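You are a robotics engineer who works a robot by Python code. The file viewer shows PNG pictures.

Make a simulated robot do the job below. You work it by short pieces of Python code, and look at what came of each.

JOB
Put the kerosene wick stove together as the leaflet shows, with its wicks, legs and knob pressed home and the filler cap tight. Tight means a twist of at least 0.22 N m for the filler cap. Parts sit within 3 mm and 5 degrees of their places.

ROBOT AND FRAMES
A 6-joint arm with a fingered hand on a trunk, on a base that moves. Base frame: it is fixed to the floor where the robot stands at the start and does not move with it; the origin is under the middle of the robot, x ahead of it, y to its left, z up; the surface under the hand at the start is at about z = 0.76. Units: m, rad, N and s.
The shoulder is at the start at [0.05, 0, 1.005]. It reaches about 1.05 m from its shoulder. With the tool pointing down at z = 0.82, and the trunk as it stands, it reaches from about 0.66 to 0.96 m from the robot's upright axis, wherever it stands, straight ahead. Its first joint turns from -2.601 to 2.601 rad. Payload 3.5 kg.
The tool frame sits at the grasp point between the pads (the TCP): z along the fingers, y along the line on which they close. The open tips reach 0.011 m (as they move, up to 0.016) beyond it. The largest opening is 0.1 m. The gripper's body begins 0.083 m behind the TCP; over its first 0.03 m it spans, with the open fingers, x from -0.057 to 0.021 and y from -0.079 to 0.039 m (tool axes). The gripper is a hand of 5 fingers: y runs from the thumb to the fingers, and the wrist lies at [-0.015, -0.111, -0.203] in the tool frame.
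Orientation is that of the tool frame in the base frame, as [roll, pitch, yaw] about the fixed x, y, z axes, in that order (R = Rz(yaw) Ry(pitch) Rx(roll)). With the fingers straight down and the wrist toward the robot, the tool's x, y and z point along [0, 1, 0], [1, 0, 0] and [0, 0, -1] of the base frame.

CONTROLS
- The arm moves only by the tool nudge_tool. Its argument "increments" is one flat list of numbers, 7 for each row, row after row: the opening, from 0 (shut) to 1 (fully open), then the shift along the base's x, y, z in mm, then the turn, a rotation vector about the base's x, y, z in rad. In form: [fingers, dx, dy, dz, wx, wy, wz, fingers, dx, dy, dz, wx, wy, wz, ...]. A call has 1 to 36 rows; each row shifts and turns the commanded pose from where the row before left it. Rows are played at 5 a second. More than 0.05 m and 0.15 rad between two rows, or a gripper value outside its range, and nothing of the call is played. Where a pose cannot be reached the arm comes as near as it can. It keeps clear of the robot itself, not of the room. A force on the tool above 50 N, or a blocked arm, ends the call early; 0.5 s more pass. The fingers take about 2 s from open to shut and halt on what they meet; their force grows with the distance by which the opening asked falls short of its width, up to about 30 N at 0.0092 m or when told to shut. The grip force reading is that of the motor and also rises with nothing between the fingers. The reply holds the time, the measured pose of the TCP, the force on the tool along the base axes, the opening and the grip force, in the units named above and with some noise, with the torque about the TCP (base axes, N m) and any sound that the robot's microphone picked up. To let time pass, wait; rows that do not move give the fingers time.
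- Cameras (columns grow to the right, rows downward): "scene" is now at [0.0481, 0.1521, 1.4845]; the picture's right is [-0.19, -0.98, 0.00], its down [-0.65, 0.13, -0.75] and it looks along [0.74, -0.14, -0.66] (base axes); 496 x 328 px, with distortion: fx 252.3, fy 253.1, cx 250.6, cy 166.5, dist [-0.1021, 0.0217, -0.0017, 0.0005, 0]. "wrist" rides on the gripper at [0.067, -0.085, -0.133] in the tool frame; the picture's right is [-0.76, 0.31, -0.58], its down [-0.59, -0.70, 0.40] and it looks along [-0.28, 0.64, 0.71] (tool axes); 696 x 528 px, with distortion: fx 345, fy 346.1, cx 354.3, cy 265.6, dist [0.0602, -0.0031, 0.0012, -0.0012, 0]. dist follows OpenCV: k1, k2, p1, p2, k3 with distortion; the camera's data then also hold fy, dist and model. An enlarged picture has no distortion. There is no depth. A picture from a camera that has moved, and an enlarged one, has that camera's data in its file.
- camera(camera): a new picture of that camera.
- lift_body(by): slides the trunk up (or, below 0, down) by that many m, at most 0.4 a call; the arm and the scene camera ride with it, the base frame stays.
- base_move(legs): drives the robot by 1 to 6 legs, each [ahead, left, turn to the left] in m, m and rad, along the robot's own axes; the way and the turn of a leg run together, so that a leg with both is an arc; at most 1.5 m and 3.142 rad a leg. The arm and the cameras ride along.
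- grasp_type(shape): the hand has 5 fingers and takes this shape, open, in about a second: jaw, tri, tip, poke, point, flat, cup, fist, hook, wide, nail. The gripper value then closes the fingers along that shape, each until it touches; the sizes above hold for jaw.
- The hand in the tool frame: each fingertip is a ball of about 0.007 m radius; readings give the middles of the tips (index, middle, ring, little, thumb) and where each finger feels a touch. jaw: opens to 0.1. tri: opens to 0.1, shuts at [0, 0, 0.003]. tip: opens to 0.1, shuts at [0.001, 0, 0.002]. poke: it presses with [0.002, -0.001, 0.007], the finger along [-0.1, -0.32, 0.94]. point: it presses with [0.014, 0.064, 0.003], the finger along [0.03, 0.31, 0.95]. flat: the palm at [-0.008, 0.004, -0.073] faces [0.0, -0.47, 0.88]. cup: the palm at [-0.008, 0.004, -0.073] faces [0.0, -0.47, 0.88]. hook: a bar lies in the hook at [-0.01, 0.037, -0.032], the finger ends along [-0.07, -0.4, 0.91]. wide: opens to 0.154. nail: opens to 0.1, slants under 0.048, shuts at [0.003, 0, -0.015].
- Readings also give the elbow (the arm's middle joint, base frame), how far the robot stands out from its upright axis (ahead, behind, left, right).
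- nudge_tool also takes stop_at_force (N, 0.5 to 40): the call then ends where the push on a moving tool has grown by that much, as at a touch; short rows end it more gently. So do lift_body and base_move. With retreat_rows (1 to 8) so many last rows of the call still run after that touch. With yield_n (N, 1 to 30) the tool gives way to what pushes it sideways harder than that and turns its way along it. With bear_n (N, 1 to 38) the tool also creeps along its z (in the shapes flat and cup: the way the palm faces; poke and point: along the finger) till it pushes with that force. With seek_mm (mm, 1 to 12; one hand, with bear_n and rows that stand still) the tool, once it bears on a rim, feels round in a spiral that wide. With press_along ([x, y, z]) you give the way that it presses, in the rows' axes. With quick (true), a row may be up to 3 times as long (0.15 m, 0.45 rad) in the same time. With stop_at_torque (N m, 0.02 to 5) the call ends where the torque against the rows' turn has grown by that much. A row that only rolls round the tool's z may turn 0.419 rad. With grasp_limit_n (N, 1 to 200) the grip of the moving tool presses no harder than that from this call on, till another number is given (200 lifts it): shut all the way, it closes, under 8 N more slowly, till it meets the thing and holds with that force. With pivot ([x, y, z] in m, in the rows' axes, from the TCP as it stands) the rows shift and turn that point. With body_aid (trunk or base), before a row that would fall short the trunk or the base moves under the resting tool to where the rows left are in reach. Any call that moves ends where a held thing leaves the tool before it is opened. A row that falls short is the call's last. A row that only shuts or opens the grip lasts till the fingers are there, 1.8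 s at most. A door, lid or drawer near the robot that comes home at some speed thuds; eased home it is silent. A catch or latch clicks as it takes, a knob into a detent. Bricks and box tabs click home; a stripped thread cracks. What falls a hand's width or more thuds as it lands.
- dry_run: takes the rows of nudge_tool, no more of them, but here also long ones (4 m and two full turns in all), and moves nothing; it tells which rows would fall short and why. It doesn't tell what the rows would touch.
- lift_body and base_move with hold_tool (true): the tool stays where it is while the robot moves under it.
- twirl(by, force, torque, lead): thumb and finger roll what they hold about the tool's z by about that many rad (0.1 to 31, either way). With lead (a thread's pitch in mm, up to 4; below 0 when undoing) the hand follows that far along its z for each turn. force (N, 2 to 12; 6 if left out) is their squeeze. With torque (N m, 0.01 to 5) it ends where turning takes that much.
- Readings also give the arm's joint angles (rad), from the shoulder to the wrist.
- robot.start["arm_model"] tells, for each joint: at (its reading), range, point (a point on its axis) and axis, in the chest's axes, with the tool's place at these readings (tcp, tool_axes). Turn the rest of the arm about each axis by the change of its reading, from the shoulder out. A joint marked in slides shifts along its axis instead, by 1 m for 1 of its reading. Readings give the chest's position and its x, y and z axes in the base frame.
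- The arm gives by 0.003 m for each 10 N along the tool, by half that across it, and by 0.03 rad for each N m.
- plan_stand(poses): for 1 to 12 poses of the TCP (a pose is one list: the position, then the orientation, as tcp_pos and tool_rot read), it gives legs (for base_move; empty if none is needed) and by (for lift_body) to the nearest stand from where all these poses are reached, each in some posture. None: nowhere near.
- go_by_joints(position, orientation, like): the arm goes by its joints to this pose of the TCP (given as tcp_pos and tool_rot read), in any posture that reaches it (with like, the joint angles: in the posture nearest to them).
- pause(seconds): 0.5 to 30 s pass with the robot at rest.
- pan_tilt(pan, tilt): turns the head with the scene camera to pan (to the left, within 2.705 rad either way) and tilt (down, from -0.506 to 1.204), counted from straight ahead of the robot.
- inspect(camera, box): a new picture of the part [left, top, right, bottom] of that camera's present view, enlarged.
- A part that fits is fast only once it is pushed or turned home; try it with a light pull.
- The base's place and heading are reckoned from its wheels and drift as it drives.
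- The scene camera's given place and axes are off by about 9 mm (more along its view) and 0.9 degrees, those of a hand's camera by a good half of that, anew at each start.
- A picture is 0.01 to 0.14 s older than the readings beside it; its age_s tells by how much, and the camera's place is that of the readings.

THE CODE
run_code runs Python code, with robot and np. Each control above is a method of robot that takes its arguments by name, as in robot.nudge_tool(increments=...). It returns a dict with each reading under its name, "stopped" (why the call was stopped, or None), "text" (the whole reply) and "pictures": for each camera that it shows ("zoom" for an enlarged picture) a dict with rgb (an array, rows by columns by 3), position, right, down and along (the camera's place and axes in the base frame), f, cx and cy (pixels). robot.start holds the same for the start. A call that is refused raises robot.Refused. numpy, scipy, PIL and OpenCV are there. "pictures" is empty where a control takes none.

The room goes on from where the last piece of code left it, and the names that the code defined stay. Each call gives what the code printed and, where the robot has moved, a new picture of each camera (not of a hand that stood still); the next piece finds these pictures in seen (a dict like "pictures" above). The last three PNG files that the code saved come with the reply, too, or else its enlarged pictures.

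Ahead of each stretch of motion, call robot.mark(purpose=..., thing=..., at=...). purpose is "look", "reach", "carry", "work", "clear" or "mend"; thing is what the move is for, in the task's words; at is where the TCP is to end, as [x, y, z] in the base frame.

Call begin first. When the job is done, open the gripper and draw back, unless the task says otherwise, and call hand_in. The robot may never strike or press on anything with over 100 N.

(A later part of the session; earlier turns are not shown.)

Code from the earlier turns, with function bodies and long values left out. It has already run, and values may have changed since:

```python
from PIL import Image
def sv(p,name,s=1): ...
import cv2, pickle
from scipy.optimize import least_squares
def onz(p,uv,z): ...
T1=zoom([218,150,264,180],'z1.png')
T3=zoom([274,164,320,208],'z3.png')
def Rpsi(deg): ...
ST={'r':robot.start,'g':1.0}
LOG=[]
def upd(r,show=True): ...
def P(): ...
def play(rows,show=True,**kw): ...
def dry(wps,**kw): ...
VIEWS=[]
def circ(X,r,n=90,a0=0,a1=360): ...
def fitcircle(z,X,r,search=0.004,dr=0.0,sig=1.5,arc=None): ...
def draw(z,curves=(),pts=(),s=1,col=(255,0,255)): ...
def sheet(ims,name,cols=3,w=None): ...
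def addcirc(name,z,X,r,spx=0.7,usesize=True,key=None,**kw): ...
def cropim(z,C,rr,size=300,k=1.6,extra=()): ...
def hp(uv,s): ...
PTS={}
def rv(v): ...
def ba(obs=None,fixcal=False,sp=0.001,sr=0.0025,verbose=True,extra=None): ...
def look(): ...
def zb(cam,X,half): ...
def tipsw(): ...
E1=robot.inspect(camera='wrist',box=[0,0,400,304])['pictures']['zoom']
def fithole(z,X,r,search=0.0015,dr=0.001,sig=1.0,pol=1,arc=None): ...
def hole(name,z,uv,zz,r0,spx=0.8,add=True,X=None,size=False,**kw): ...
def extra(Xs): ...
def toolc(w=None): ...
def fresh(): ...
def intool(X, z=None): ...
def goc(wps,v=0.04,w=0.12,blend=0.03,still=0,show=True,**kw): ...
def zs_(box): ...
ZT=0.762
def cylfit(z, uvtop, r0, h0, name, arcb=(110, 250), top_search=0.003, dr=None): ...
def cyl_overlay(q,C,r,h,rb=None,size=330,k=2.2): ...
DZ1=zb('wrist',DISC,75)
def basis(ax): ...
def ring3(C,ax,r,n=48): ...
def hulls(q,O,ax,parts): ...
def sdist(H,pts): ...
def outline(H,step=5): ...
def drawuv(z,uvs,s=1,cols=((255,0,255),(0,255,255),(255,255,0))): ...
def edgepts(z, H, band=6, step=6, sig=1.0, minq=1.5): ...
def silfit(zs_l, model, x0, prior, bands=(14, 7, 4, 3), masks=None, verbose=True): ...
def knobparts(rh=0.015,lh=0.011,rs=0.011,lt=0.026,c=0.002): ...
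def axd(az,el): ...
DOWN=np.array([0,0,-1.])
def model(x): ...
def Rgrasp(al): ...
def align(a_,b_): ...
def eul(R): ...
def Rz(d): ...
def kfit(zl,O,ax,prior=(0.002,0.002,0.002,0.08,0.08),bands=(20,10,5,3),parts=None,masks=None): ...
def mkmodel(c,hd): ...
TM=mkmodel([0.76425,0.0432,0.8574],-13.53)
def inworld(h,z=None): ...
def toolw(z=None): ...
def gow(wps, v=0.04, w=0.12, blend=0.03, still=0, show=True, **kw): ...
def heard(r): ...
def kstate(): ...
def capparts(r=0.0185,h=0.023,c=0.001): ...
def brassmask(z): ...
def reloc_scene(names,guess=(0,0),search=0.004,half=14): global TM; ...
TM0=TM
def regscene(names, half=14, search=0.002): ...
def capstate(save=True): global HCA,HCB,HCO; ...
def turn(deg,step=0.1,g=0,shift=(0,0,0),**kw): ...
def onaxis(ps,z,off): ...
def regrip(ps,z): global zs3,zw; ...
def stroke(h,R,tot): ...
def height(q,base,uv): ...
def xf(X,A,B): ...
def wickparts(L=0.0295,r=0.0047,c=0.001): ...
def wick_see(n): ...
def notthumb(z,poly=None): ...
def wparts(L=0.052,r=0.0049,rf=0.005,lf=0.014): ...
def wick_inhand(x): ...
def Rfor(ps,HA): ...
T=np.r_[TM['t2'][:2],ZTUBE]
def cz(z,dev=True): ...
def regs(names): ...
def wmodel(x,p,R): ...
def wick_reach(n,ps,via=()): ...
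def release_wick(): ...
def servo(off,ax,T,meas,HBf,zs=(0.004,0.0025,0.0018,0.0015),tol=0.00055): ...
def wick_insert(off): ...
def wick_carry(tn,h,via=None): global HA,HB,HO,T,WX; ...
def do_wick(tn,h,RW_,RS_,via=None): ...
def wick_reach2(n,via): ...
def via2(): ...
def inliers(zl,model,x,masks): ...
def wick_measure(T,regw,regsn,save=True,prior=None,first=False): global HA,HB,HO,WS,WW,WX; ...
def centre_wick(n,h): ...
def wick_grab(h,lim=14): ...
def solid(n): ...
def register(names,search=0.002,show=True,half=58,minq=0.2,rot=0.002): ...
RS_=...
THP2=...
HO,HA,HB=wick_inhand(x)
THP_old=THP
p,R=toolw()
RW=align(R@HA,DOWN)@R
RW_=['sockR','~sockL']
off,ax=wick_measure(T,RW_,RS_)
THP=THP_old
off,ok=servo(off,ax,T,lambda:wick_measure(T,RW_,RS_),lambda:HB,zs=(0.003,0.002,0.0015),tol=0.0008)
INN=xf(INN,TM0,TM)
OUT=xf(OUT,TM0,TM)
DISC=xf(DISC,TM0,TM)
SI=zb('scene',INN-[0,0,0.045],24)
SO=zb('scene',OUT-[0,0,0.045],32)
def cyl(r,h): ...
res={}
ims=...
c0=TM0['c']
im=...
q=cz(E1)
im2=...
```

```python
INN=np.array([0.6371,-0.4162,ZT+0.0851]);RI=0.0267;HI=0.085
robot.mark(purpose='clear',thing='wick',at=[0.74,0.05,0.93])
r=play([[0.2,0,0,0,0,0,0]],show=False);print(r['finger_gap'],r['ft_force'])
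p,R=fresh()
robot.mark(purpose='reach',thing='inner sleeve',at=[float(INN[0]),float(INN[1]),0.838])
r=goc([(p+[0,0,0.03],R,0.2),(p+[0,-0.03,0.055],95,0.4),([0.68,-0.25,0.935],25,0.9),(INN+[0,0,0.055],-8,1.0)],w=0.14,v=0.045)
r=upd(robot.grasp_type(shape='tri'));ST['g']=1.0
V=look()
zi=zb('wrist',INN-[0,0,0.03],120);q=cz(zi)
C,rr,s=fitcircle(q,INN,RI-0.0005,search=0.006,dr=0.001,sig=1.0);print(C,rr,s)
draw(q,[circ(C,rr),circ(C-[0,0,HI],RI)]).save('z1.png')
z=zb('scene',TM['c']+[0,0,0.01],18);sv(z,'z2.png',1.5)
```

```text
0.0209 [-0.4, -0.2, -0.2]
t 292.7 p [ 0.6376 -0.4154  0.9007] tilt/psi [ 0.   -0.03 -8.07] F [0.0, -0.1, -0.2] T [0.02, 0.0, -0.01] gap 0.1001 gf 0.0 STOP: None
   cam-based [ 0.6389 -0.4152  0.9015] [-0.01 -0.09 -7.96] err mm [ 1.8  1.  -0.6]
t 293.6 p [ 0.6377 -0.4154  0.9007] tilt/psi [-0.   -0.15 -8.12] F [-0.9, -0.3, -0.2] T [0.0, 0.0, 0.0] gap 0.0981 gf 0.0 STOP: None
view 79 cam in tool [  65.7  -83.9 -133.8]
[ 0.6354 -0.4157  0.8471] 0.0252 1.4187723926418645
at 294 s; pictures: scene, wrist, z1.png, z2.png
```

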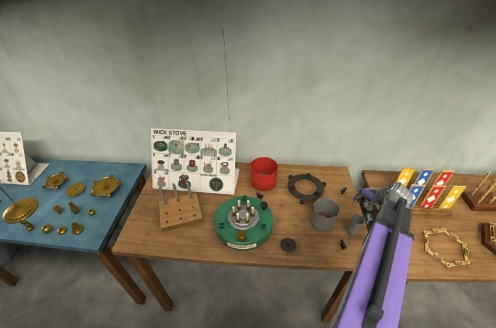

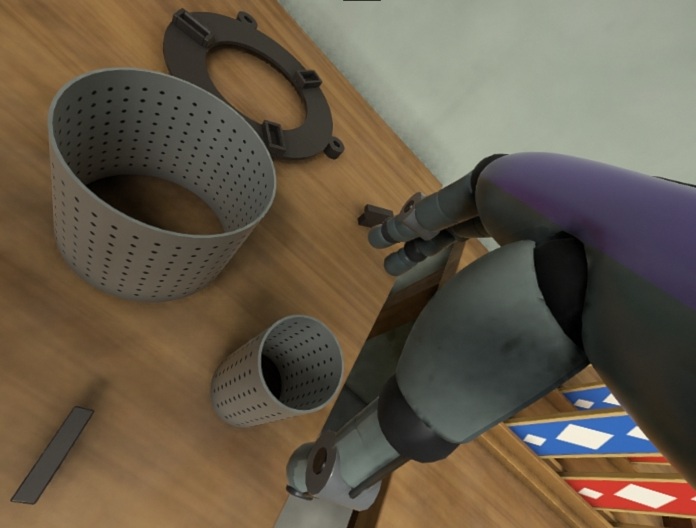

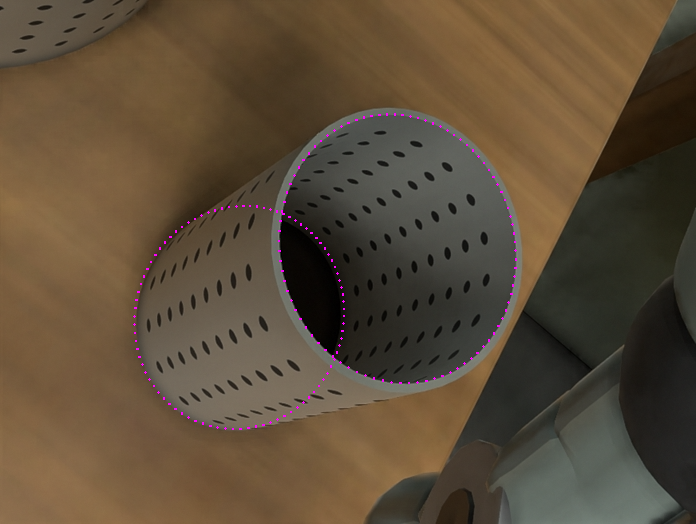

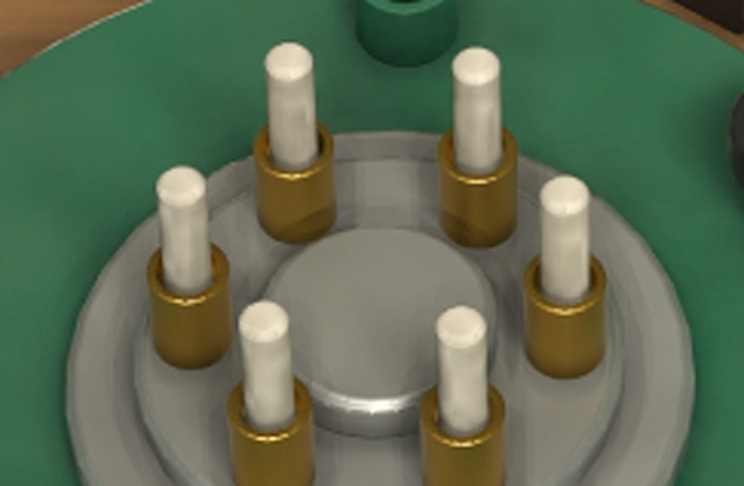

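```python
INN=C.copy();SUP3=robot.inspect(camera='wrist',box=[0,395,150,509])['pictures']['zoom'];SUP3['cam']='wrist';SUP3['pose']=len(VIEWS)-1
OZ1=robot.inspect(camera='wrist',box=[20,55,350,305])['pictures']['zoom'];OZ1['cam']='wrist';OZ1['pose']=len(VIEWS)-1
R=Rpsi(-8);t=INN+[0,0,-0.013]-R@[0,-0.002,0.0035]
r=goc([(t+[0,0,0.02],-8,0.72),(t,-8,0.68)],v=0.025,still=1)
def rim(Cg,r,half=130,search=0.003,dr=0.0004,pol=1,zw=None,arc=None):
    z=zb('wrist',Cg-[0,0,0.015],half) if zw is None else zw;q=cz(z);C,rr,s=fithole(q,Cg,r,search=search,dr=dr,sig=1.0,pol=pol,arc=arc);return z,q,C,rr,s
V=look();z,q,C,rr,s=rim(INN,0.025,dr=0.0008);print(C,rr,s,'in hand',intool(C,z)*1e3)
i1=draw(q,[circ(C,rr),circ(C-[0,0,HI],RI)]);i1.save('z1.png')
```

```text
t 295.3 p [ 0.6375 -0.4155  0.8381] tilt/psi [-0.   -0.15 -8.12] F [0.9, -0.6, 1.1] T [-0.01, -0.01, 0.03] gap 0.0677 gf 0.0 STOP: None
   cam-based [ 0.6382 -0.4163  0.8377] [ 0.01 -0.07 -8.01] err mm [ 0.8 -0.3  0.1]
view 80 cam in tool [  64.6  -84.1 -132.7]
[ 0.6354 -0.4153  0.8471] 0.024922104586555974 0.19561632778614535 in hand [ 0.578  -2.8846 -9.4074]
at 295 s; pictures: scene, wrist, z1.png
```

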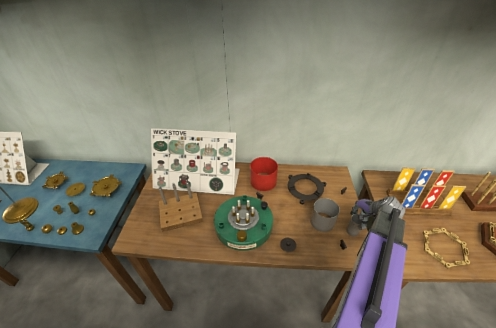

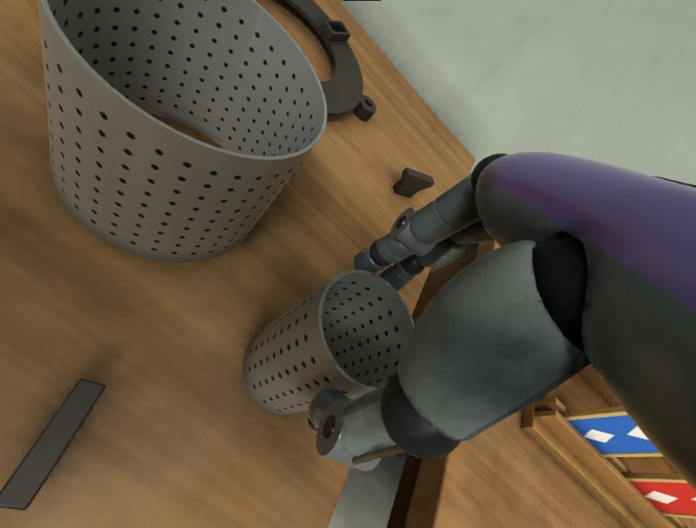

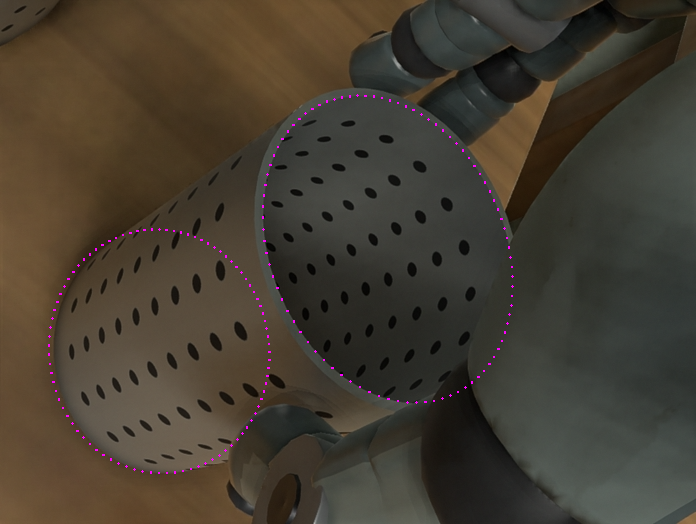

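```python
r=play([[0,0,0,0,0,0,0]]*4,grasp_limit_n=9);print(r['fingertips'],r.get('touch'))
robot.mark(purpose='carry',thing='inner sleeve',at=[float(TM['c'][0]),float(TM['c'][1]),0.912])
r=play([[0,0,0,3,0,0,0],[0,0,0,6,0,0,0],[0,0,0,8,0,0,0],[0,0,0,5,0,0,0]]);print(r['fingertips'],r.get('touch'))
V=look();p,R=toolw()
z,q,C,rr,s=rim(p+R@[0.0,-0.003,-0.0094],0.025,dr=0.0005);print(C,rr,s,'in hand',intool(C,z)*1e3)
draw(q,[circ(C,rr),circ(C-[0,0,0.084],RI)]).save('z1.png')
```

```text
t 297.3 p [ 0.6374 -0.4155  0.8384] tilt/psi [ 0.   -0.03 -8.07] F [0.5, 0.5, 2.3] T [0.05, 0.02, 0.0] gap 0.048 gf 9.4 STOP: None
[[0.0093, 0.0292, 0.004], [-0.0091, 0.0298, 0.0031], [-0.0229, -0.0193, -0.0497], [-0.0307, -0.0183, -0.0589], [-0.0001, -0.0345, 0.0029]] [[0.0067, 0.0252, 0.0042], [-0.0069, 0.0255, 0.003], None, None, [0.0005, -0.0286, 0.0036]]
t 298.5 p [ 0.6367 -0.4153  0.8608] tilt/psi [ 0.   -0.03 -8.07] F [0.4, -0.4, -0.5] T [-0.01, 0.01, -0.01] gap 0.0479 gf 8.7 STOP: None
[[0.0093, 0.0292, 0.004], [-0.009, 0.0281, 0.0027], [-0.0228, -0.0197, -0.0552], [-0.031, -0.0167, -0.0632], [-0.0001, -0.0345, 0.0029]] [[0.0069, 0.025, 0.0025], [-0.0073, 0.0245, 0.0022], None, None, [0.0006, -0.0292, 0.0028]]
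view 81 cam in tool [  66.8  -83.9 -132.6]
[ 0.632  -0.4102  0.8699] 0.02538747748994405 0.06380486640920452 in hand [ 3.1923 -6.5106 -9.4064]
at 299 s; pictures: scene, wrist, z1.png
```

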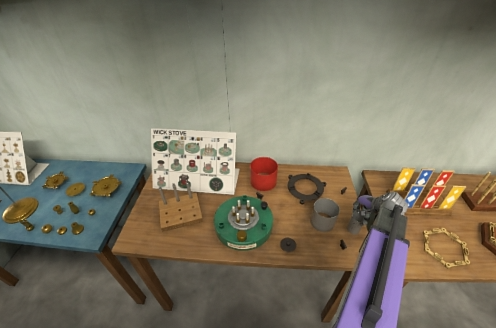

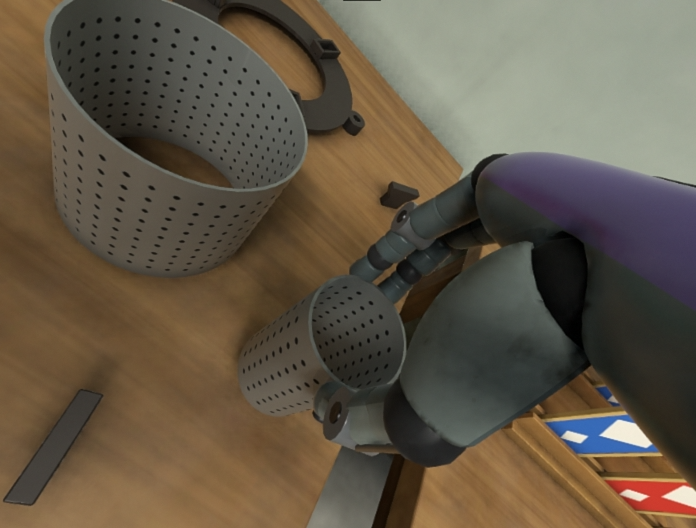

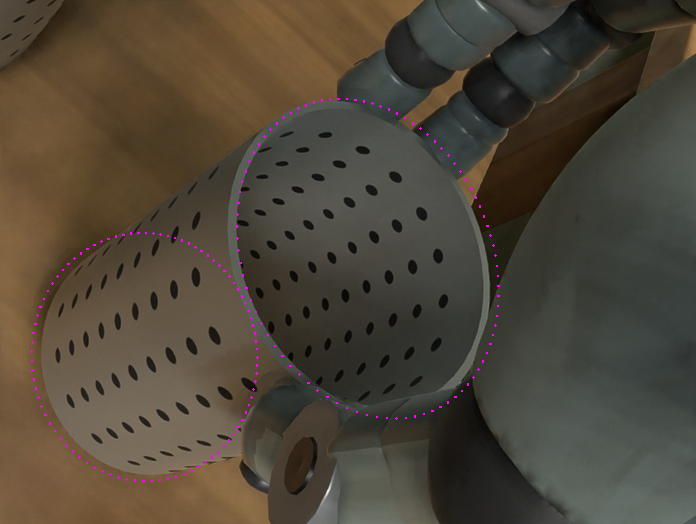

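```python
def rimfit(zl,O,ax,rin,rout,h,prior=(0.003,0.003,0.004,0.04,0.04),bands=(20,10,5,3),masks=None,fith=False):
    # silhouette of a tube plus the inner edge of its top rim
    a_,b_=basis(ax);x=np.zeros(6);x[:3]=O;x0=x.copy();pr=np.r_[prior,0.003 if fith else 1e-6];qs=[cz(z) for z in zl]
    def geo(x):
        d=ax+x[3]*a_+x[4]*b_;return x[:3],d/np.linalg.norm(d),h+x[5]
    def HH(q,x):
        O_,d,hh=geo(x);return hulls(q,O_,d,cyl(rout,hh)),hulls(q,O_,d,[[(0,rin),(1e-5,rin)]])
    for b in bands:
        E=[]
        for i,q in enumerate(qs):
            Hs,Hr=HH(q,x);e1=edgepts(q,Hs,band=b,step=7)
            e2=edgepts(q,Hr,band=min(b,4),step=7) if b<=5 else np.zeros((0,2))
            if masks and masks[i] is not None:
                e1=e1[masks[i](e1)] if len(e1) else e1;e2=e2[masks[i](e2)] if len(e2) else e2
            E.append((e1,e2))
        def f(x):
            res=[]
            for q,(e1,e2) in zip(qs,E):
                Hs,Hr=HH(q,x)
                if len(e1): res+=list(sdist(Hs,e1))
                if len(e2): res+=list(sdist(Hr,e2))
            return np.r_[res,(x-x0)/pr*2]
        m=least_squares(f,x,loss='cauchy',f_scale=max(0.7,b/5),x_scale=pr);x=m.x
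    ims=[drawuv(q,[np.vstack([outline(H,9) for H in HH(q,x)]),np.vstack(e)]) for q,e in zip(qs,E)]
    O_,d,hh=geo(x);print('n',[(len(a),len(b)) for a,b in E],'inl',int((np.abs(m.fun)<1).sum()),'h',round(hh,4));return O_,d,ims
O,ax,ims=rimfit([z],p+R@[0.0,-0.003,-0.003],DOWN,0.0249,0.0265,0.084);print(intool(O,z)*1e3,R.T@ax);ims[0].save('z1.png')
r=upd(robot.pause(seconds=0.5));print(r.get('touch'))
V=look();p,R=toolw();z=zb('wrist',p+[0,0,-0.012],130)
O,ax,ims=rimfit([z],O,ax,0.0249,0.0265,0.084,bands=(10,5,3));print(intool(O,z)*1e3,R.T@ax)
```

```text
n [(149, 76)] inl 192 h 0.084
[ 0.7214 -1.9062 -1.9286] [-0.0016 -0.0173  0.9998]
t 299.0 p [ 0.6368 -0.4154  0.8607] tilt/psi [-0.   -0.15 -8.12] F [0.9, 0.4, -1.5] T [0.04, 0.0, 0.04] gap 0.0479 gf 9.0 STOP: None
[[0.0071, 0.0259, 0.0032], [-0.0062, 0.0244, 0.003], None, None, [0.0005, -0.0283, 0.0029]]
view 82 cam in tool [  66.7  -83.8 -132.8]
n [(154, 76)] inl 195 h 0.084
[ 0.7445 -1.9951 -1.3524] [-0.0002 -0.0163  0.9999]
at 299 s; pictures: scene, wrist, z1.png
```

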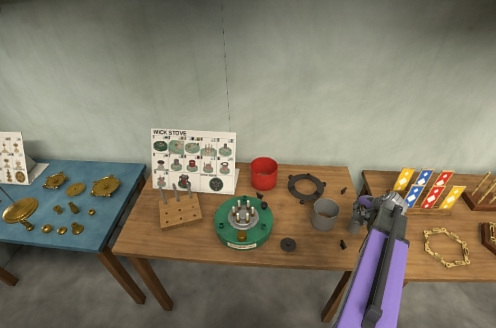

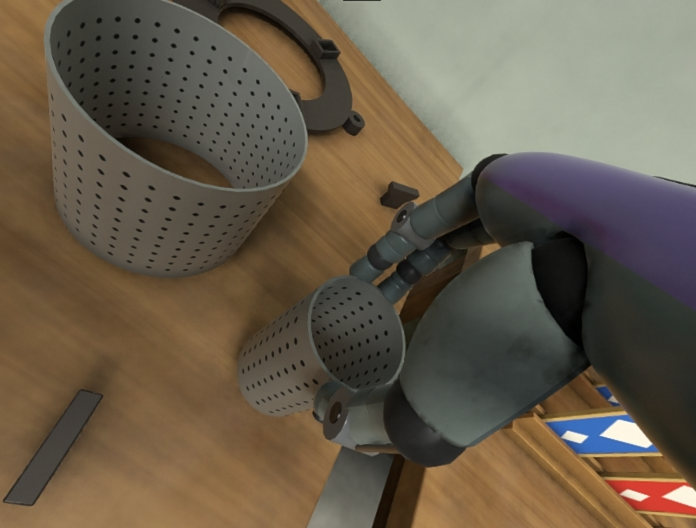

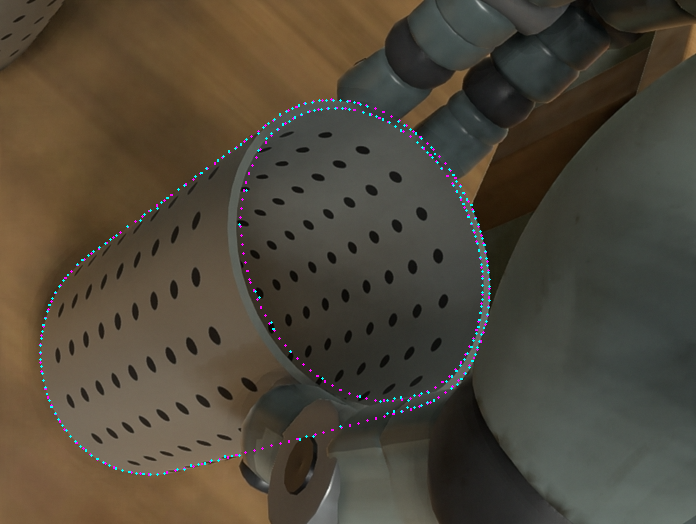

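```python
def flow(k0,k1,pts,win=21):
    g=[cv2.cvtColor(VIEWS[k]['wrist']['rgb'],cv2.COLOR_RGB2GRAY) for k in (k0,k1)]
    p1,st,err=cv2.calcOpticalFlowPyrLK(g[0],g[1],np.array(pts,np.float32).reshape(-1,1,2),None,winSize=(win,win),maxLevel=1)
    return (p1.reshape(-1,2)-pts).round(2)
print(flow(81,82,[(270,375),(290,350),(350,320),(375,330),(340,350)]))
print('fingers',flow(81,82,[(375,258),(405,275),(335,412)]))
for L in LOG[-4:]: print(L['clock'],L['fingertips'][0],L['fingertips'][1],L['fingertips'][4],L['grasp_force'],L.get('mean force'))
```

```text
[[-0.56  0.29]
 [-0.63  0.33]
 [-0.72  0.27]
 [-0.81  0.31]
 [-0.66  0.2 ]]
fingers [[-0.07 -0.09]
 [-0.12  0.12]
 [ 0.04 -0.03]]
295.3 [0.0087, 0.0384, 0.0046] [-0.0093, 0.038, 0.0043] [0.0001, -0.0381, 0.003] 0.0 None
297.3 [0.0093, 0.0292, 0.004] [-0.0091, 0.0298, 0.0031] [-0.0001, -0.0345, 0.0029] 9.4 [0.19, 0.01, 0.38]
298.5 [0.0093, 0.0292, 0.004] [-0.009, 0.0281, 0.0027] [-0.0001, -0.0345, 0.0029] 8.7 None
299.0 [0.0093, 0.0292, 0.004] [-0.009, 0.0281, 0.0027] [-0.0001, -0.0345, 0.0029] 9.0 [0.26, -0.42, -0.69]
at 299 s; pictures: none, as the robot has not moved
```

```python
robot.mark(purpose='mend',thing='inner sleeve',at=[0.637,-0.4155,0.829])
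r=play([[0,0,0,-6,0,0,0],[0,0,0,-6,0,0,0],[0,0,0,-3,0,0,0]]);print(r.get('touch'))
r=play([[0.66,0,0,0,0,0,0]])
V=look();p,R=toolw();z=zb('wrist',p+[0,0,-0.012],130)
O,ax,ims=rimfit([z],np.array([0.636,-0.4153,0.8468]),DOWN,0.0249,0.0265,0.084,prior=(0.003,0.003,0.002,0.003,0.003),fith=True);print(O,intool(O,z)*1e3,ax);ims[0].save('z1.png')
```

```text
t 299.9 p [ 0.6377 -0.4152  0.8457] tilt/psi [-0.   -0.15 -8.12] F [0.7, 0.2, 2.0] T [0.01, 0.0, -0.02] gap 0.0479 gf 9.5 STOP: None
[[0.0072, 0.0246, 0.0032], [-0.0069, 0.0259, 0.0037], None, None, [-0.0001, -0.0297, 0.003]]
t 301.7 p [ 0.6371 -0.415   0.8456] tilt/psi [-0.   -0.15 -8.12] F [-0.1, 0.9, -0.3] T [-0.03, -0.02, -0.01] gap 0.066 gf 0.0 STOP: None
view 83 cam in tool [  64.   -84.2 -132.3]
n [(166, 117)] inl 268 h 0.0841
[ 0.6346 -0.4146  0.8479] [ 1.4749 -3.2317 -2.9909] [-0.0005 -0.005  -1.    ]
at 302 s; pictures: scene, wrist, z1.png
```

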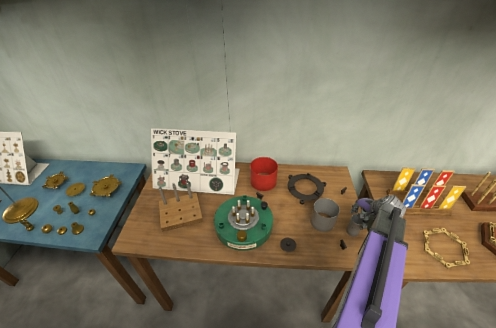

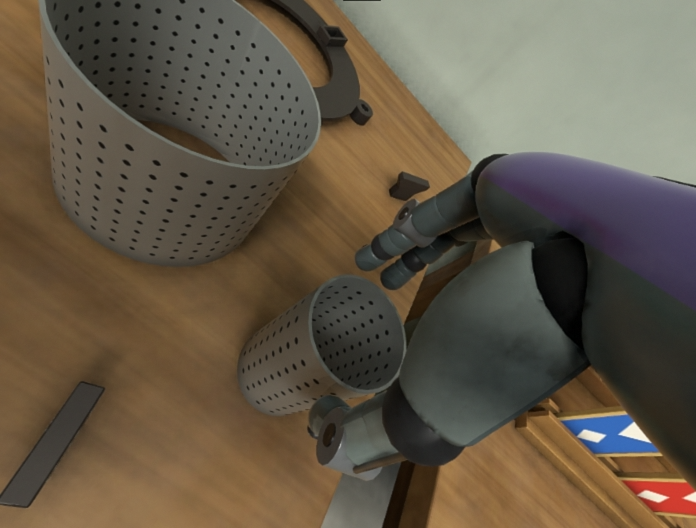

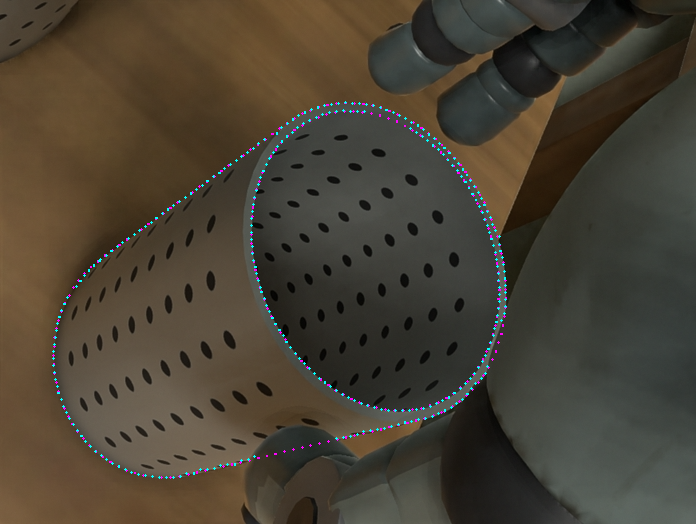

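```python
h=intool(O,z);d=R@(h-[0,-0.002,-0.019])*1e3
r=play([[0.66,*(d*0.4)],[0.66,*(d*0.4)],[0.66,*(d*0.2)]] and [[0.66,*(d*f),0,0,0] for f in (0.4,0.4,0.2)])
r=play([[0,0,0,0,0,0,0]]*6,grasp_limit_n=16);print(r['fingertips'],r.get('touch'),r.get('mean force'))
def sleeve_see(hg,ag=None,rin=0.0249,rout=0.0265,hh=0.084,half=140,bands=(14,8,5,3)):
    V=look();p,R=toolw();z=zb('wrist',p+R@np.array(hg)+[0,0,-0.025],half)
    O,ax,ims=rimfit([z],p+R@np.array(hg),DOWN if ag is None else R@ag,rin,rout,hh,bands=bands);h=intool(O,z);print('in hand',h*1e3,R.T@ax);return h,R.T@ax,ims[0]
h1,a1,i1=sleeve_see([0,-0.002,-0.019])
r=play([[0,0,0,3,0,0,0],[0,0,0,5,0,0,0],[0,0,0,0,0,0,0],[0,0,0,0,0,0,0]]);print(r.get('touch'),r.get('mean force'))
h2,a2,i2=sleeve_see(h1,a1,bands=(25,14,8,5,3))
sheet([i1,i2],'z1.png')
```

```text
t 302.6 p [ 0.6355 -0.4153  0.8287] tilt/psi [-0.   -0.15 -8.12] F [0.2, -0.9, -0.7] T [-0.02, 0.0, -0.03] gap 0.0659 gf 0.1 STOP: None
t 304.9 p [ 0.6354 -0.4152  0.8292] tilt/psi [ 0.   -0.03 -8.07] F [0.4, 0.0, -0.1] T [-0.02, 0.02, -0.01] gap 0.0466 gf 16.2 STOP: None
[[0.0093, 0.0298, 0.0043], [-0.0092, 0.0306, 0.0039], [-0.0235, -0.0194, -0.0542], [-0.0325, -0.0174, -0.062], [-0.0005, -0.0346, 0.0035]] [[0.008, 0.0247, 0.0044], [-0.0073, 0.0261, 0.0042], None, None, [0.0004, -0.0286, 0.0029]] [-0.14, 0.01, 0.29]
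view 84 cam in tool [  66.5  -84.2 -132.4]
n [(129, 38)] inl 152 h 0.084
in hand [ -0.4426  -0.7909 -17.5487] [ 0.0057 -0.0156  0.9999]
t 305.8 p [ 0.6356 -0.4155  0.8361] tilt/psi [ 0.   -0.03 -8.07] F [0.1, -0.6, -0.1] T [-0.03, 0.02, -0.02] gap 0.0466 gf 16.0 STOP: None
[[0.0081, 0.0245, 0.0041], [-0.0072, 0.0259, 0.0042], None, None, [0.0005, -0.0283, 0.0032]] [0.29, -0.51, -0.17]
view 85 cam in tool [  65.9  -84.5 -133.2]
n [(103, 30)] inl 88 h 0.084
in hand [ -7.1799   9.7565 -11.2474] [ 0.0852 -0.1367  0.9869]
at 306 s; pictures: scene, wrist, z1.png
```

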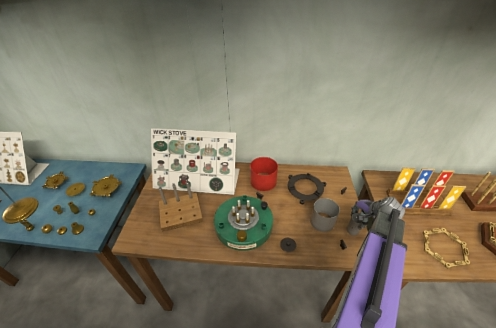

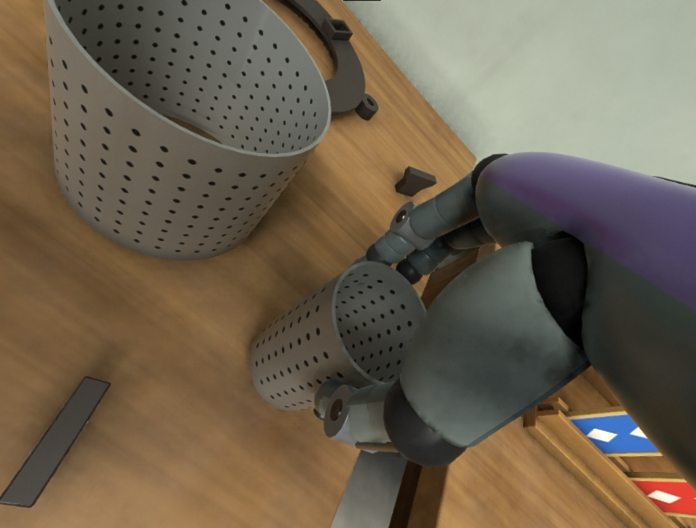

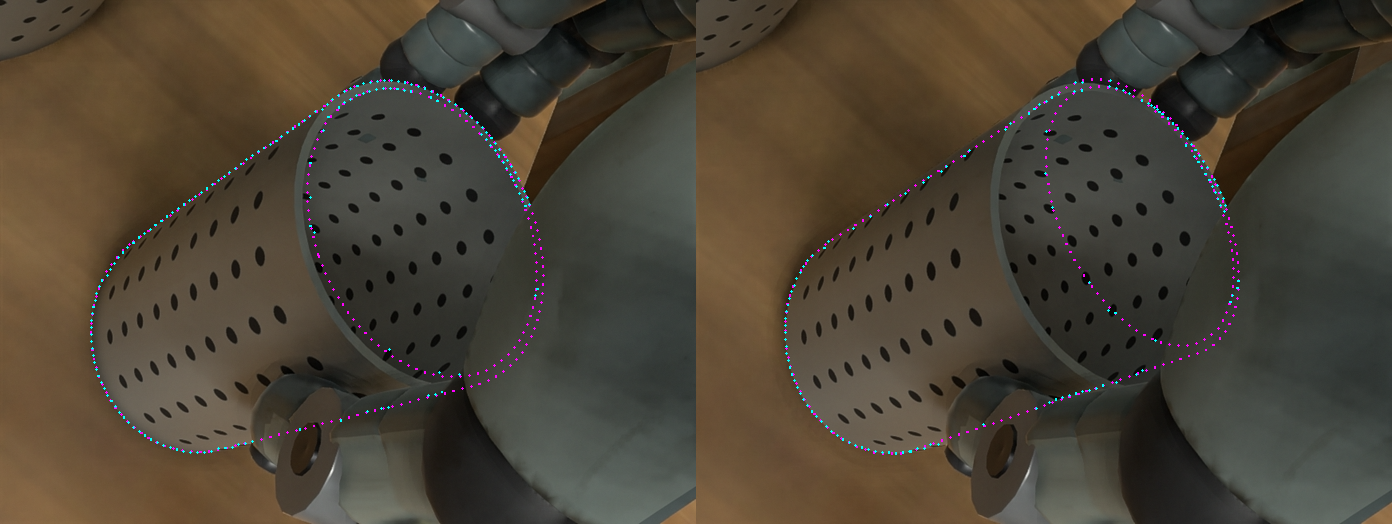

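```python
print(flow(84,85,[(280,370),(305,335),(365,300),(390,310),(355,335)]))
HS_=np.array([0.0,-0.0018,-0.0183]);HSA=np.array([0,-0.005,1.0]);CC=TM['c'].copy()
for ps in (75,90,105):
    t=np.r_[CC[:2],0.9215]-Rpsi(ps)@HS_
    dry([([0.636,-0.41,0.94],-5,0),([0.71,-0.16,0.975],45,0),(t+[0,0,0.058],ps,0),(t,ps,0)])
```

```text
[[-0.33 -0.28]
 [-0.1   0.15]
 [-0.14 -0.02]
 [-0.2   0.13]
 [-0.39 -0.25]]
every row is in reach
fingertips at the last pose, as now bent (base frame): [[0.767, 0.07, 0.9], [0.785, 0.066, 0.9], [0.786, 0.014, 0.959], [0.795, 0.015, 0.966], [0.76, 0.006, 0.901]]
every row is in reach
fingertips at the last pose, as now bent (base frame): [[0.759, 0.068, 0.9], [0.777, 0.069, 0.9], [0.791, 0.019, 0.959], [0.8, 0.022, 0.966], [0.768, 0.005, 0.901]]
every row is in reach
fingertips at the last pose, as now bent (base frame): [[0.751, 0.065, 0.9], [0.768, 0.071, 0.9], [0.795, 0.026, 0.959], [0.803, 0.031, 0.966], [0.776, 0.006, 0.901]]
at 306 s; pictures: scene, wrist
```

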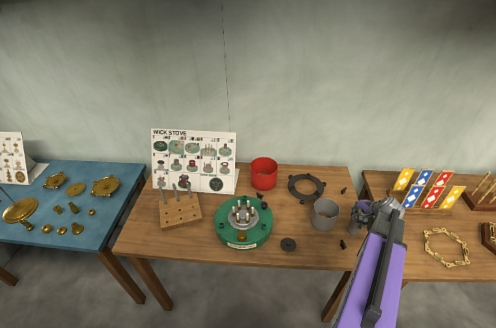

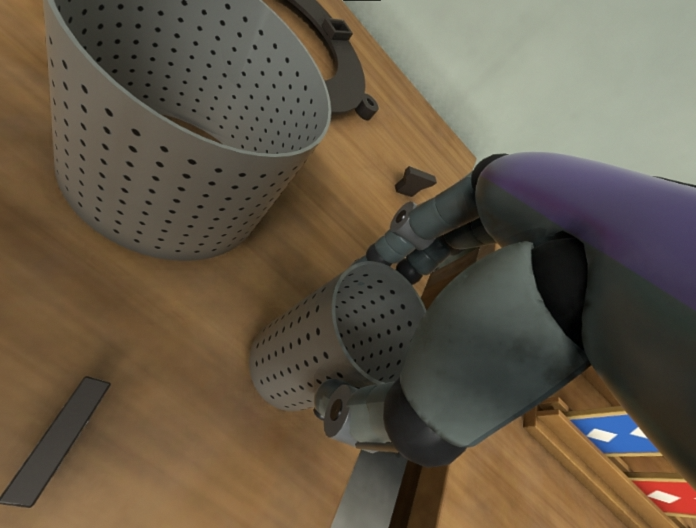

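```python
robot.mark(purpose='carry',thing='inner sleeve',at=[float(CC[0]),float(CC[1]),0.903])
t=np.r_[CC[:2]+[0.0,0.001],0.9215]-Rpsi(100)@HS_
r=goc([([0.634,-0.412,0.93],-5,0),([0.66,-0.30,0.975],25,0),(t+[-0.01,-0.04,0.076],92,0),(t+[0,0,0.06],100,0)],w=0.135,still=1);print(r.get('touch'))
V=look();register(['sockR','sockL','sockF'],search=0.004,minq=0.2,rot=0.004);regs(['sockL','sockR'])
p,R=toolw();zw=zb('wrist',p+[0,0,-0.02],140);zs_2=zb('scene',p+[0,0,-0.035],28)
O,ax,ims=rimfit([zw,zs_2],p+R@HS_,R@HSA,0.0249,0.0265,0.084,prior=(0.002,0.002,0.003,0.02,0.02),bands=(8,5,3));print('in hand',intool(O,zw)*1e3,R.T@ax,'bottom',(O+ax*0.084-np.r_[CC[:2],0.8445])*1e3,ax)
sheet([ims[0],ims[1].resize((800,523))],'z1.png')
```

```text
t 310.5 p [0.7666 0.0414 0.9626] tilt/psi [ -0.06   0.44 100.  ] F [-0.1, -0.7, 0.3] T [-0.02, 0.01, 0.0] gap 0.0466 gf 16.3 STOP: None
   cam-based [0.7678 0.0403 0.9638] [-0.06  0.34 99.99] err mm [0.2 1.  0.6]
[[0.0069, 0.0245, 0.004], [-0.0077, 0.0252, 0.0041], None, None, [-0.0005, -0.029, 0.0035]]
view 86 cam in tool [  64.5  -86.5 -134. ]
reg 86 [ 0.2 -1.7 -2.6  3.1  0.7 -1.9] ['sockR', 'sockL', 'sockF'] [ 0.   0.1  0.1 -0.  -0.1 -0. ]
scene reg [ 0.11 -0.06 -0.  ] spread [0.11 0.18 0.  ] 2
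n [(121, 57), (68, 40)] inl 212 h 0.084
in hand [ -0.7385  -1.9706 -17.9138] [ 0.0124 -0.0016  0.9999] bottom [ 0.2839  0.0921 50.7982] [-0.0107 -0.0063 -0.9999]
at 310 s; pictures: scene, wrist, z1.png
```

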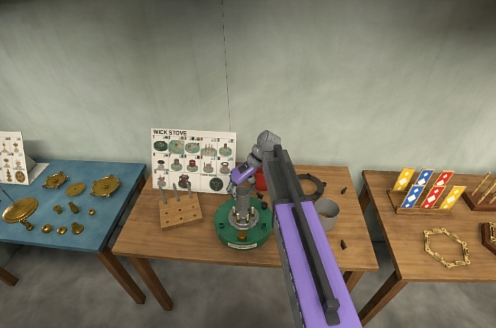

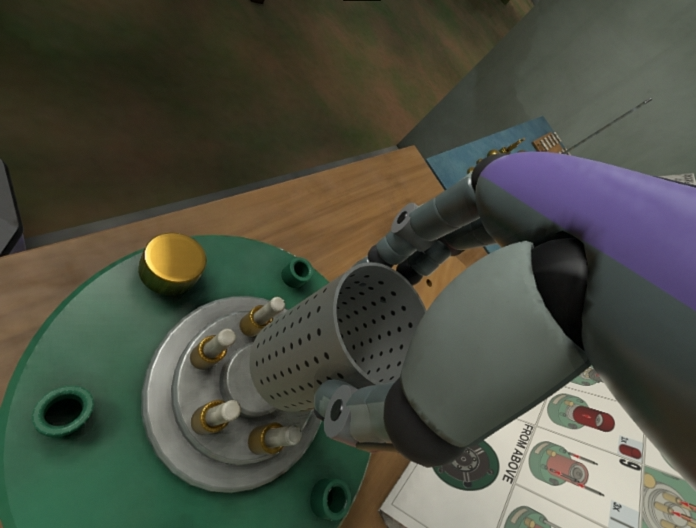

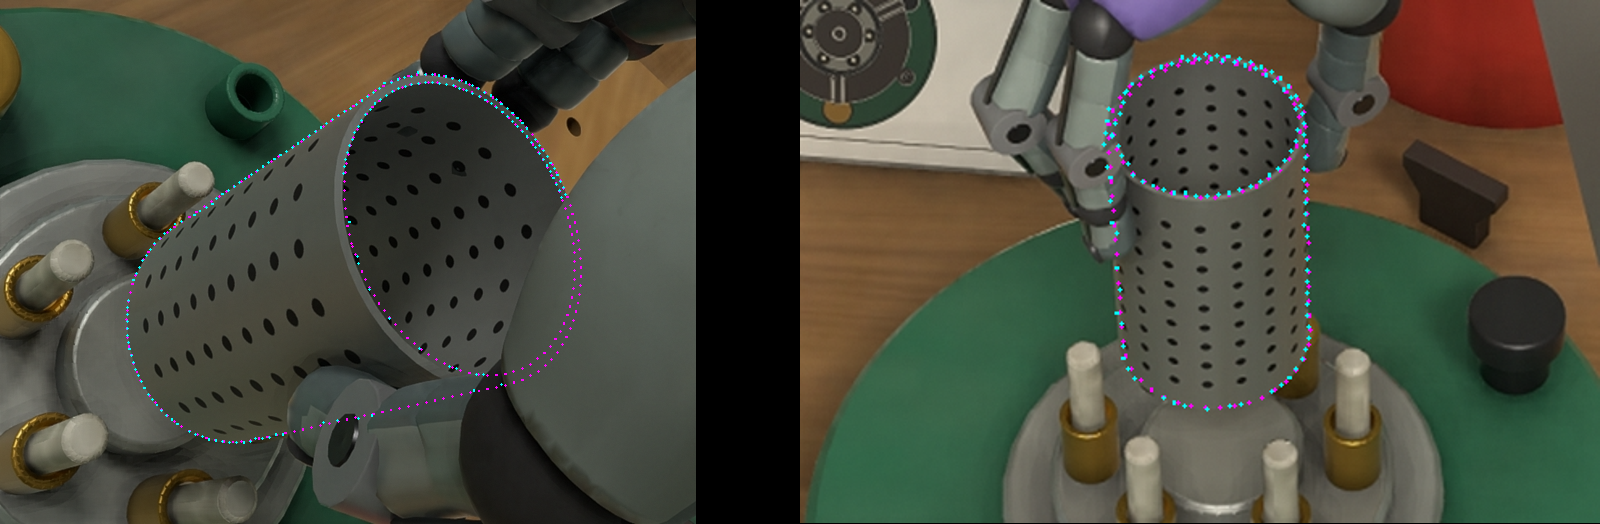

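```python
HS_=intool(O,zw);HSA=R.T@ax
def tube_measure(rin,rout,hh,zseat,halfw,halfs,regw=('sockR','sockL','sockF'),regsn=('sockL','sockR'),upd_=True):
    global HS_,HSA
    V=look();register(list(regw),search=0.004,minq=0.2,rot=0.004);regs(list(regsn))
    p,R=toolw();c=p+R@HS_-[0,0,hh*0.45];zw=zb('wrist',c,halfw);zs_2=zb('scene',c,halfs)
    O,ax,ims=rimfit([zw,zs_2],p+R@HS_,R@HSA,rin,rout,hh,prior=(0.001,0.001,0.002,0.01,0.01),bands=(6,4,3));off=O+ax*hh-np.r_[CC[:2],zseat]
    print('in hand',intool(O,zw)*1e3,R.T@ax,'bottom',off*1e3,ax)
    if upd_: HS_=intool(O,zw);HSA=R.T@ax
    sheet([ims[0],ims[1].resize((800,523))],'z1.png');return off,ax
RW=align(ax,DOWN)@R
r=gow([(np.r_[CC[:2],0.8445+0.0045+0.084]-RW@HS_,RW,0)],v=0.012,still=1)
off,ax=tube_measure(0.0249,0.0265,0.084,0.8445,140,28)
```

```text
t 312.0 p [0.7662 0.0392 0.9173] tilt/psi [-0.4   0.15 99.89] F [0.2, 0.3, -0.8] T [0.0, 0.01, -0.04] gap 0.0466 gf 15.9 STOP: None
view 87 cam in tool [  66.7  -86.7 -133.9]
reg 87 [ 1.2 -1.5 -2.8  3.9 -1.5 -1.8] ['sockR', 'sockL', 'sockF'] [ 0.   0.1  0.  -0.  -0.1 -0. ]
scene reg [ 0.12 -0.01 -0.  ] spread [0.1 0.2 0. ] 2
n [(121, 64), (67, 39)] inl 231 h 0.084
in hand [ -0.5022  -2.4041 -18.1976] [0.0107 0.003  0.9999] bottom [-0.5943 -1.9902  5.7046] [-0.0021  0.005  -1.    ]
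at 312 s; pictures: scene, wrist, z1.png
```

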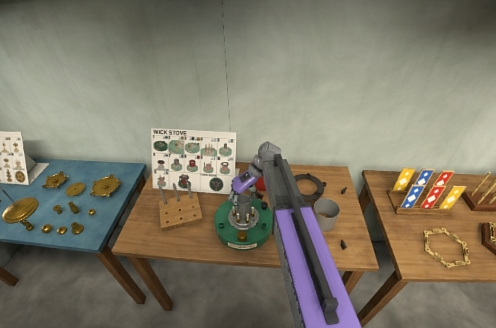

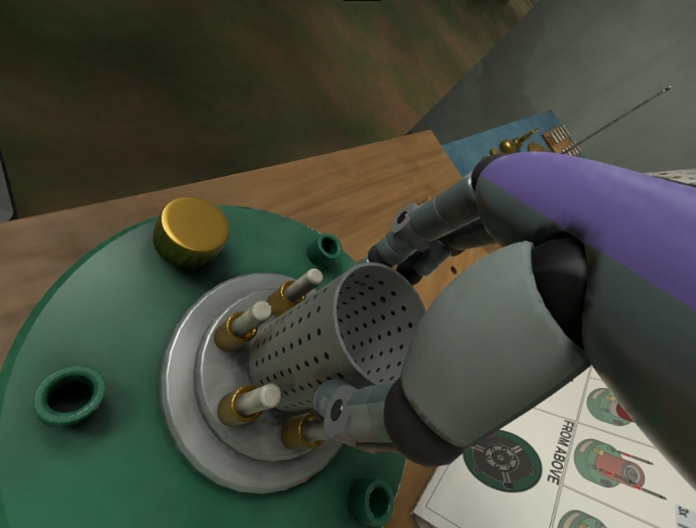

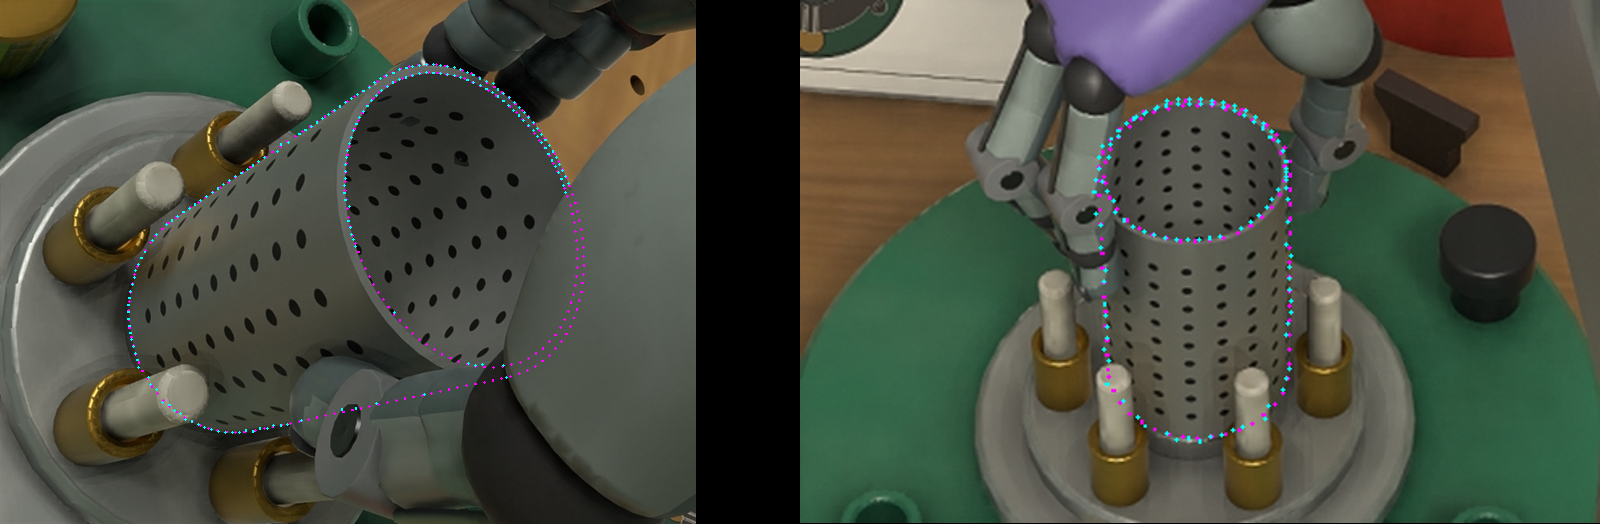

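```python
r=play([[0,0.4,1.2,-2.5,0,0,0]]+[[0,0,0,-2,0,0,0]]*8,stop_at_force=3.5);print(r.get('touch'),heard(r))
off,ax=tube_measure(0.0249,0.0265,0.084,0.8365,140,28,upd_=False)
```

```text
t 314.3 p [0.766  0.04   0.9047] tilt/psi [-0.52  0.21 99.89] F [0.6, 0.3, 0.4] T [0.03, -0.01, -0.01] gap 0.0466 gf 15.7 STOP: stopped in row 9: the force on the tool changed by as much as was asked; the commanded pose now lies on the row's line, as far along as the tool got
[[0.0072, 0.0254, 0.0041], [-0.0085, 0.0263, 0.0037], None, None, [0.0, -0.0288, 0.0028]] []
view 88 cam in tool [  67.8  -85.2 -133.5]
reg 88 [ 2.  -1.6 -2.4  6.2 -0.8 -3.9] ['sockR', 'sockL', 'sockF'] [ 0.   0.1  0.1 -0.  -0.1 -0. ]
scene reg [ 0.15 -0.09 -0.  ] spread [0.12 0.21 0.  ] 2
n [(115, 82), (67, 32)] inl 211 h 0.084
in hand [ -0.6407  -2.1992 -18.0568] [0.0025 0.0095 1.    ] bottom [-0.3896  0.8792  0.9716] [ 0.0072  0.0128 -0.9999]
at 314 s; pictures: scene, wrist, z1.png
```

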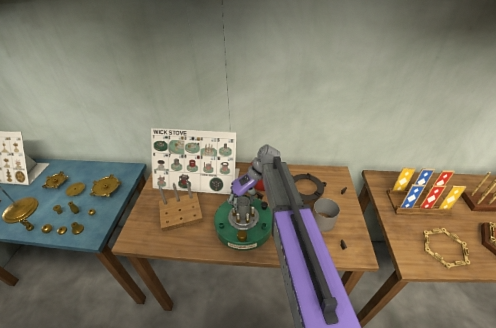

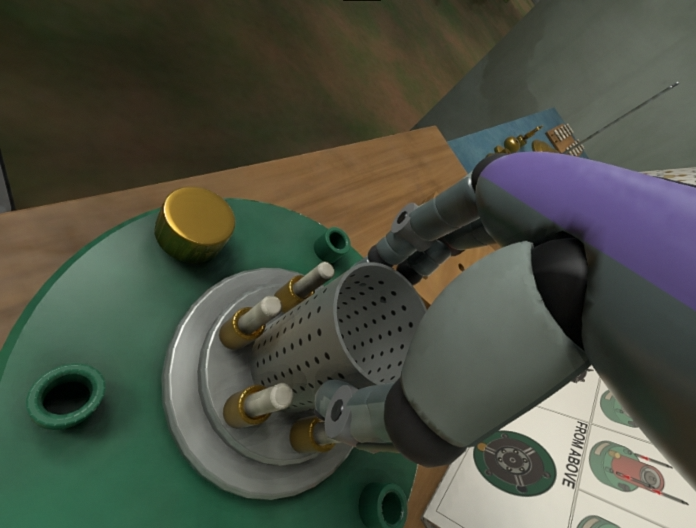

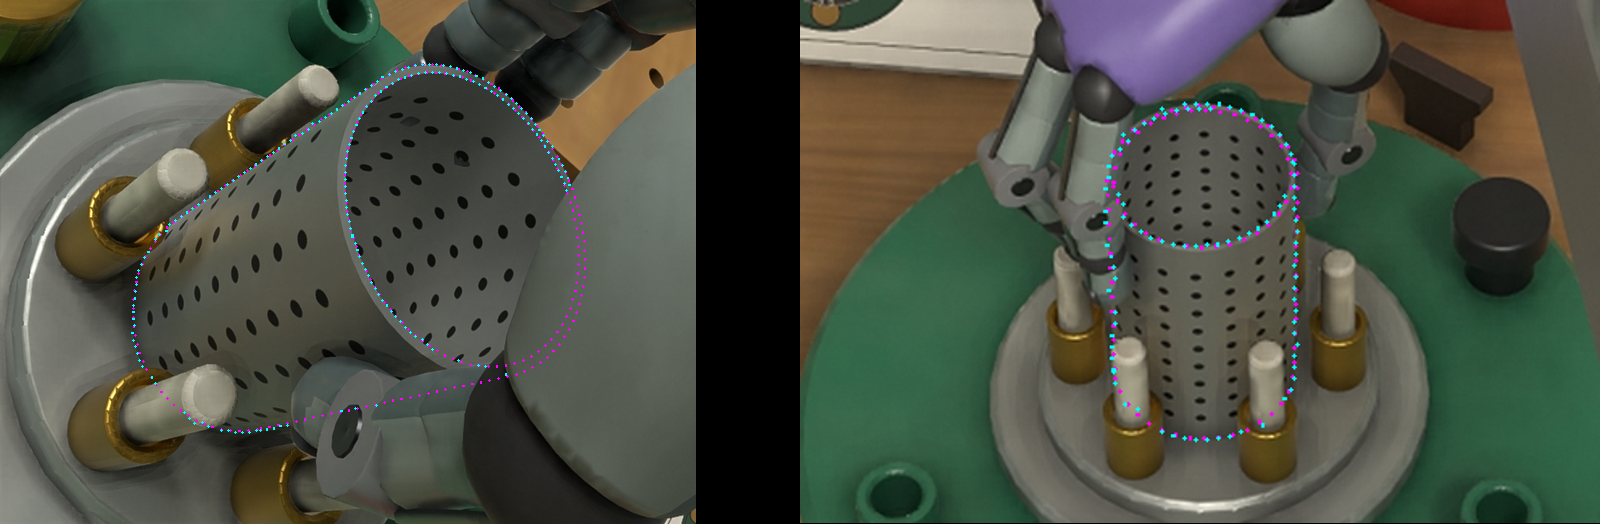

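```python
DZ1['cam']='wrist';DZ1['pose']=11
def discparts(rd=0.0327,td=0.003,rh=0.008,hh=0.014,rs=0.023,hs=0.005,c=0.001):
    # from the handle's top downward
    return [[(0,rh-c),(c,rh),(hh,rh)],[(hh,rd-0.0005),(hh+0.0005,rd),(hh+td,rd)],[(hh+td,rs),(hh+td+hs,rs)]]
q=cz(DZ1);D0=xf(DISC,TM,TM0)
Cd,rd,s=fitcircle(q,onz(q,(309,268),0.771),0.0325,search=0.002,dr=0.001,sig=1.0);print('disc',Cd,rd)
qs=cz(T3);Cs,rs_,s=fitcircle(qs,onz(qs,hp((379,521),2),0.771),0.0325,search=0.002,dr=0.001,sig=1.0);print(Cs,rs_)
print('handle base',onz(q,(325,255),0.771),'top z',height(q,Cd,(375,201)),height(qs,Cs,hp((384,482),2)))
w15=VIEWS[16]['wrist'];im=Image.fromarray(w15['rgb']).crop((220,60,400,270)).resize((720,840),Image.LANCZOS)
sheet([draw(q,[circ(Cd,rd),circ(Cd,0.008,30),circ(Cd+[0,0,0.014],0.0075,30),circ(Cd-[0,0,0.003],rd,60)]),im],'z1.png')
```

```text
disc [ 0.6286 -0.1157  0.771 ] 0.03305446544013046
[ 0.6305 -0.1152  0.771 ] 0.03269482178449261
handle base [ 0.6286 -0.1144  0.771 ] top z (np.float64(0.7866928913343596), np.float64(0.0003689695473497996)) (np.float64(0.786193735988053), np.float64(2.480409821361653e-05))
at 314 s; pictures: z1.png
```

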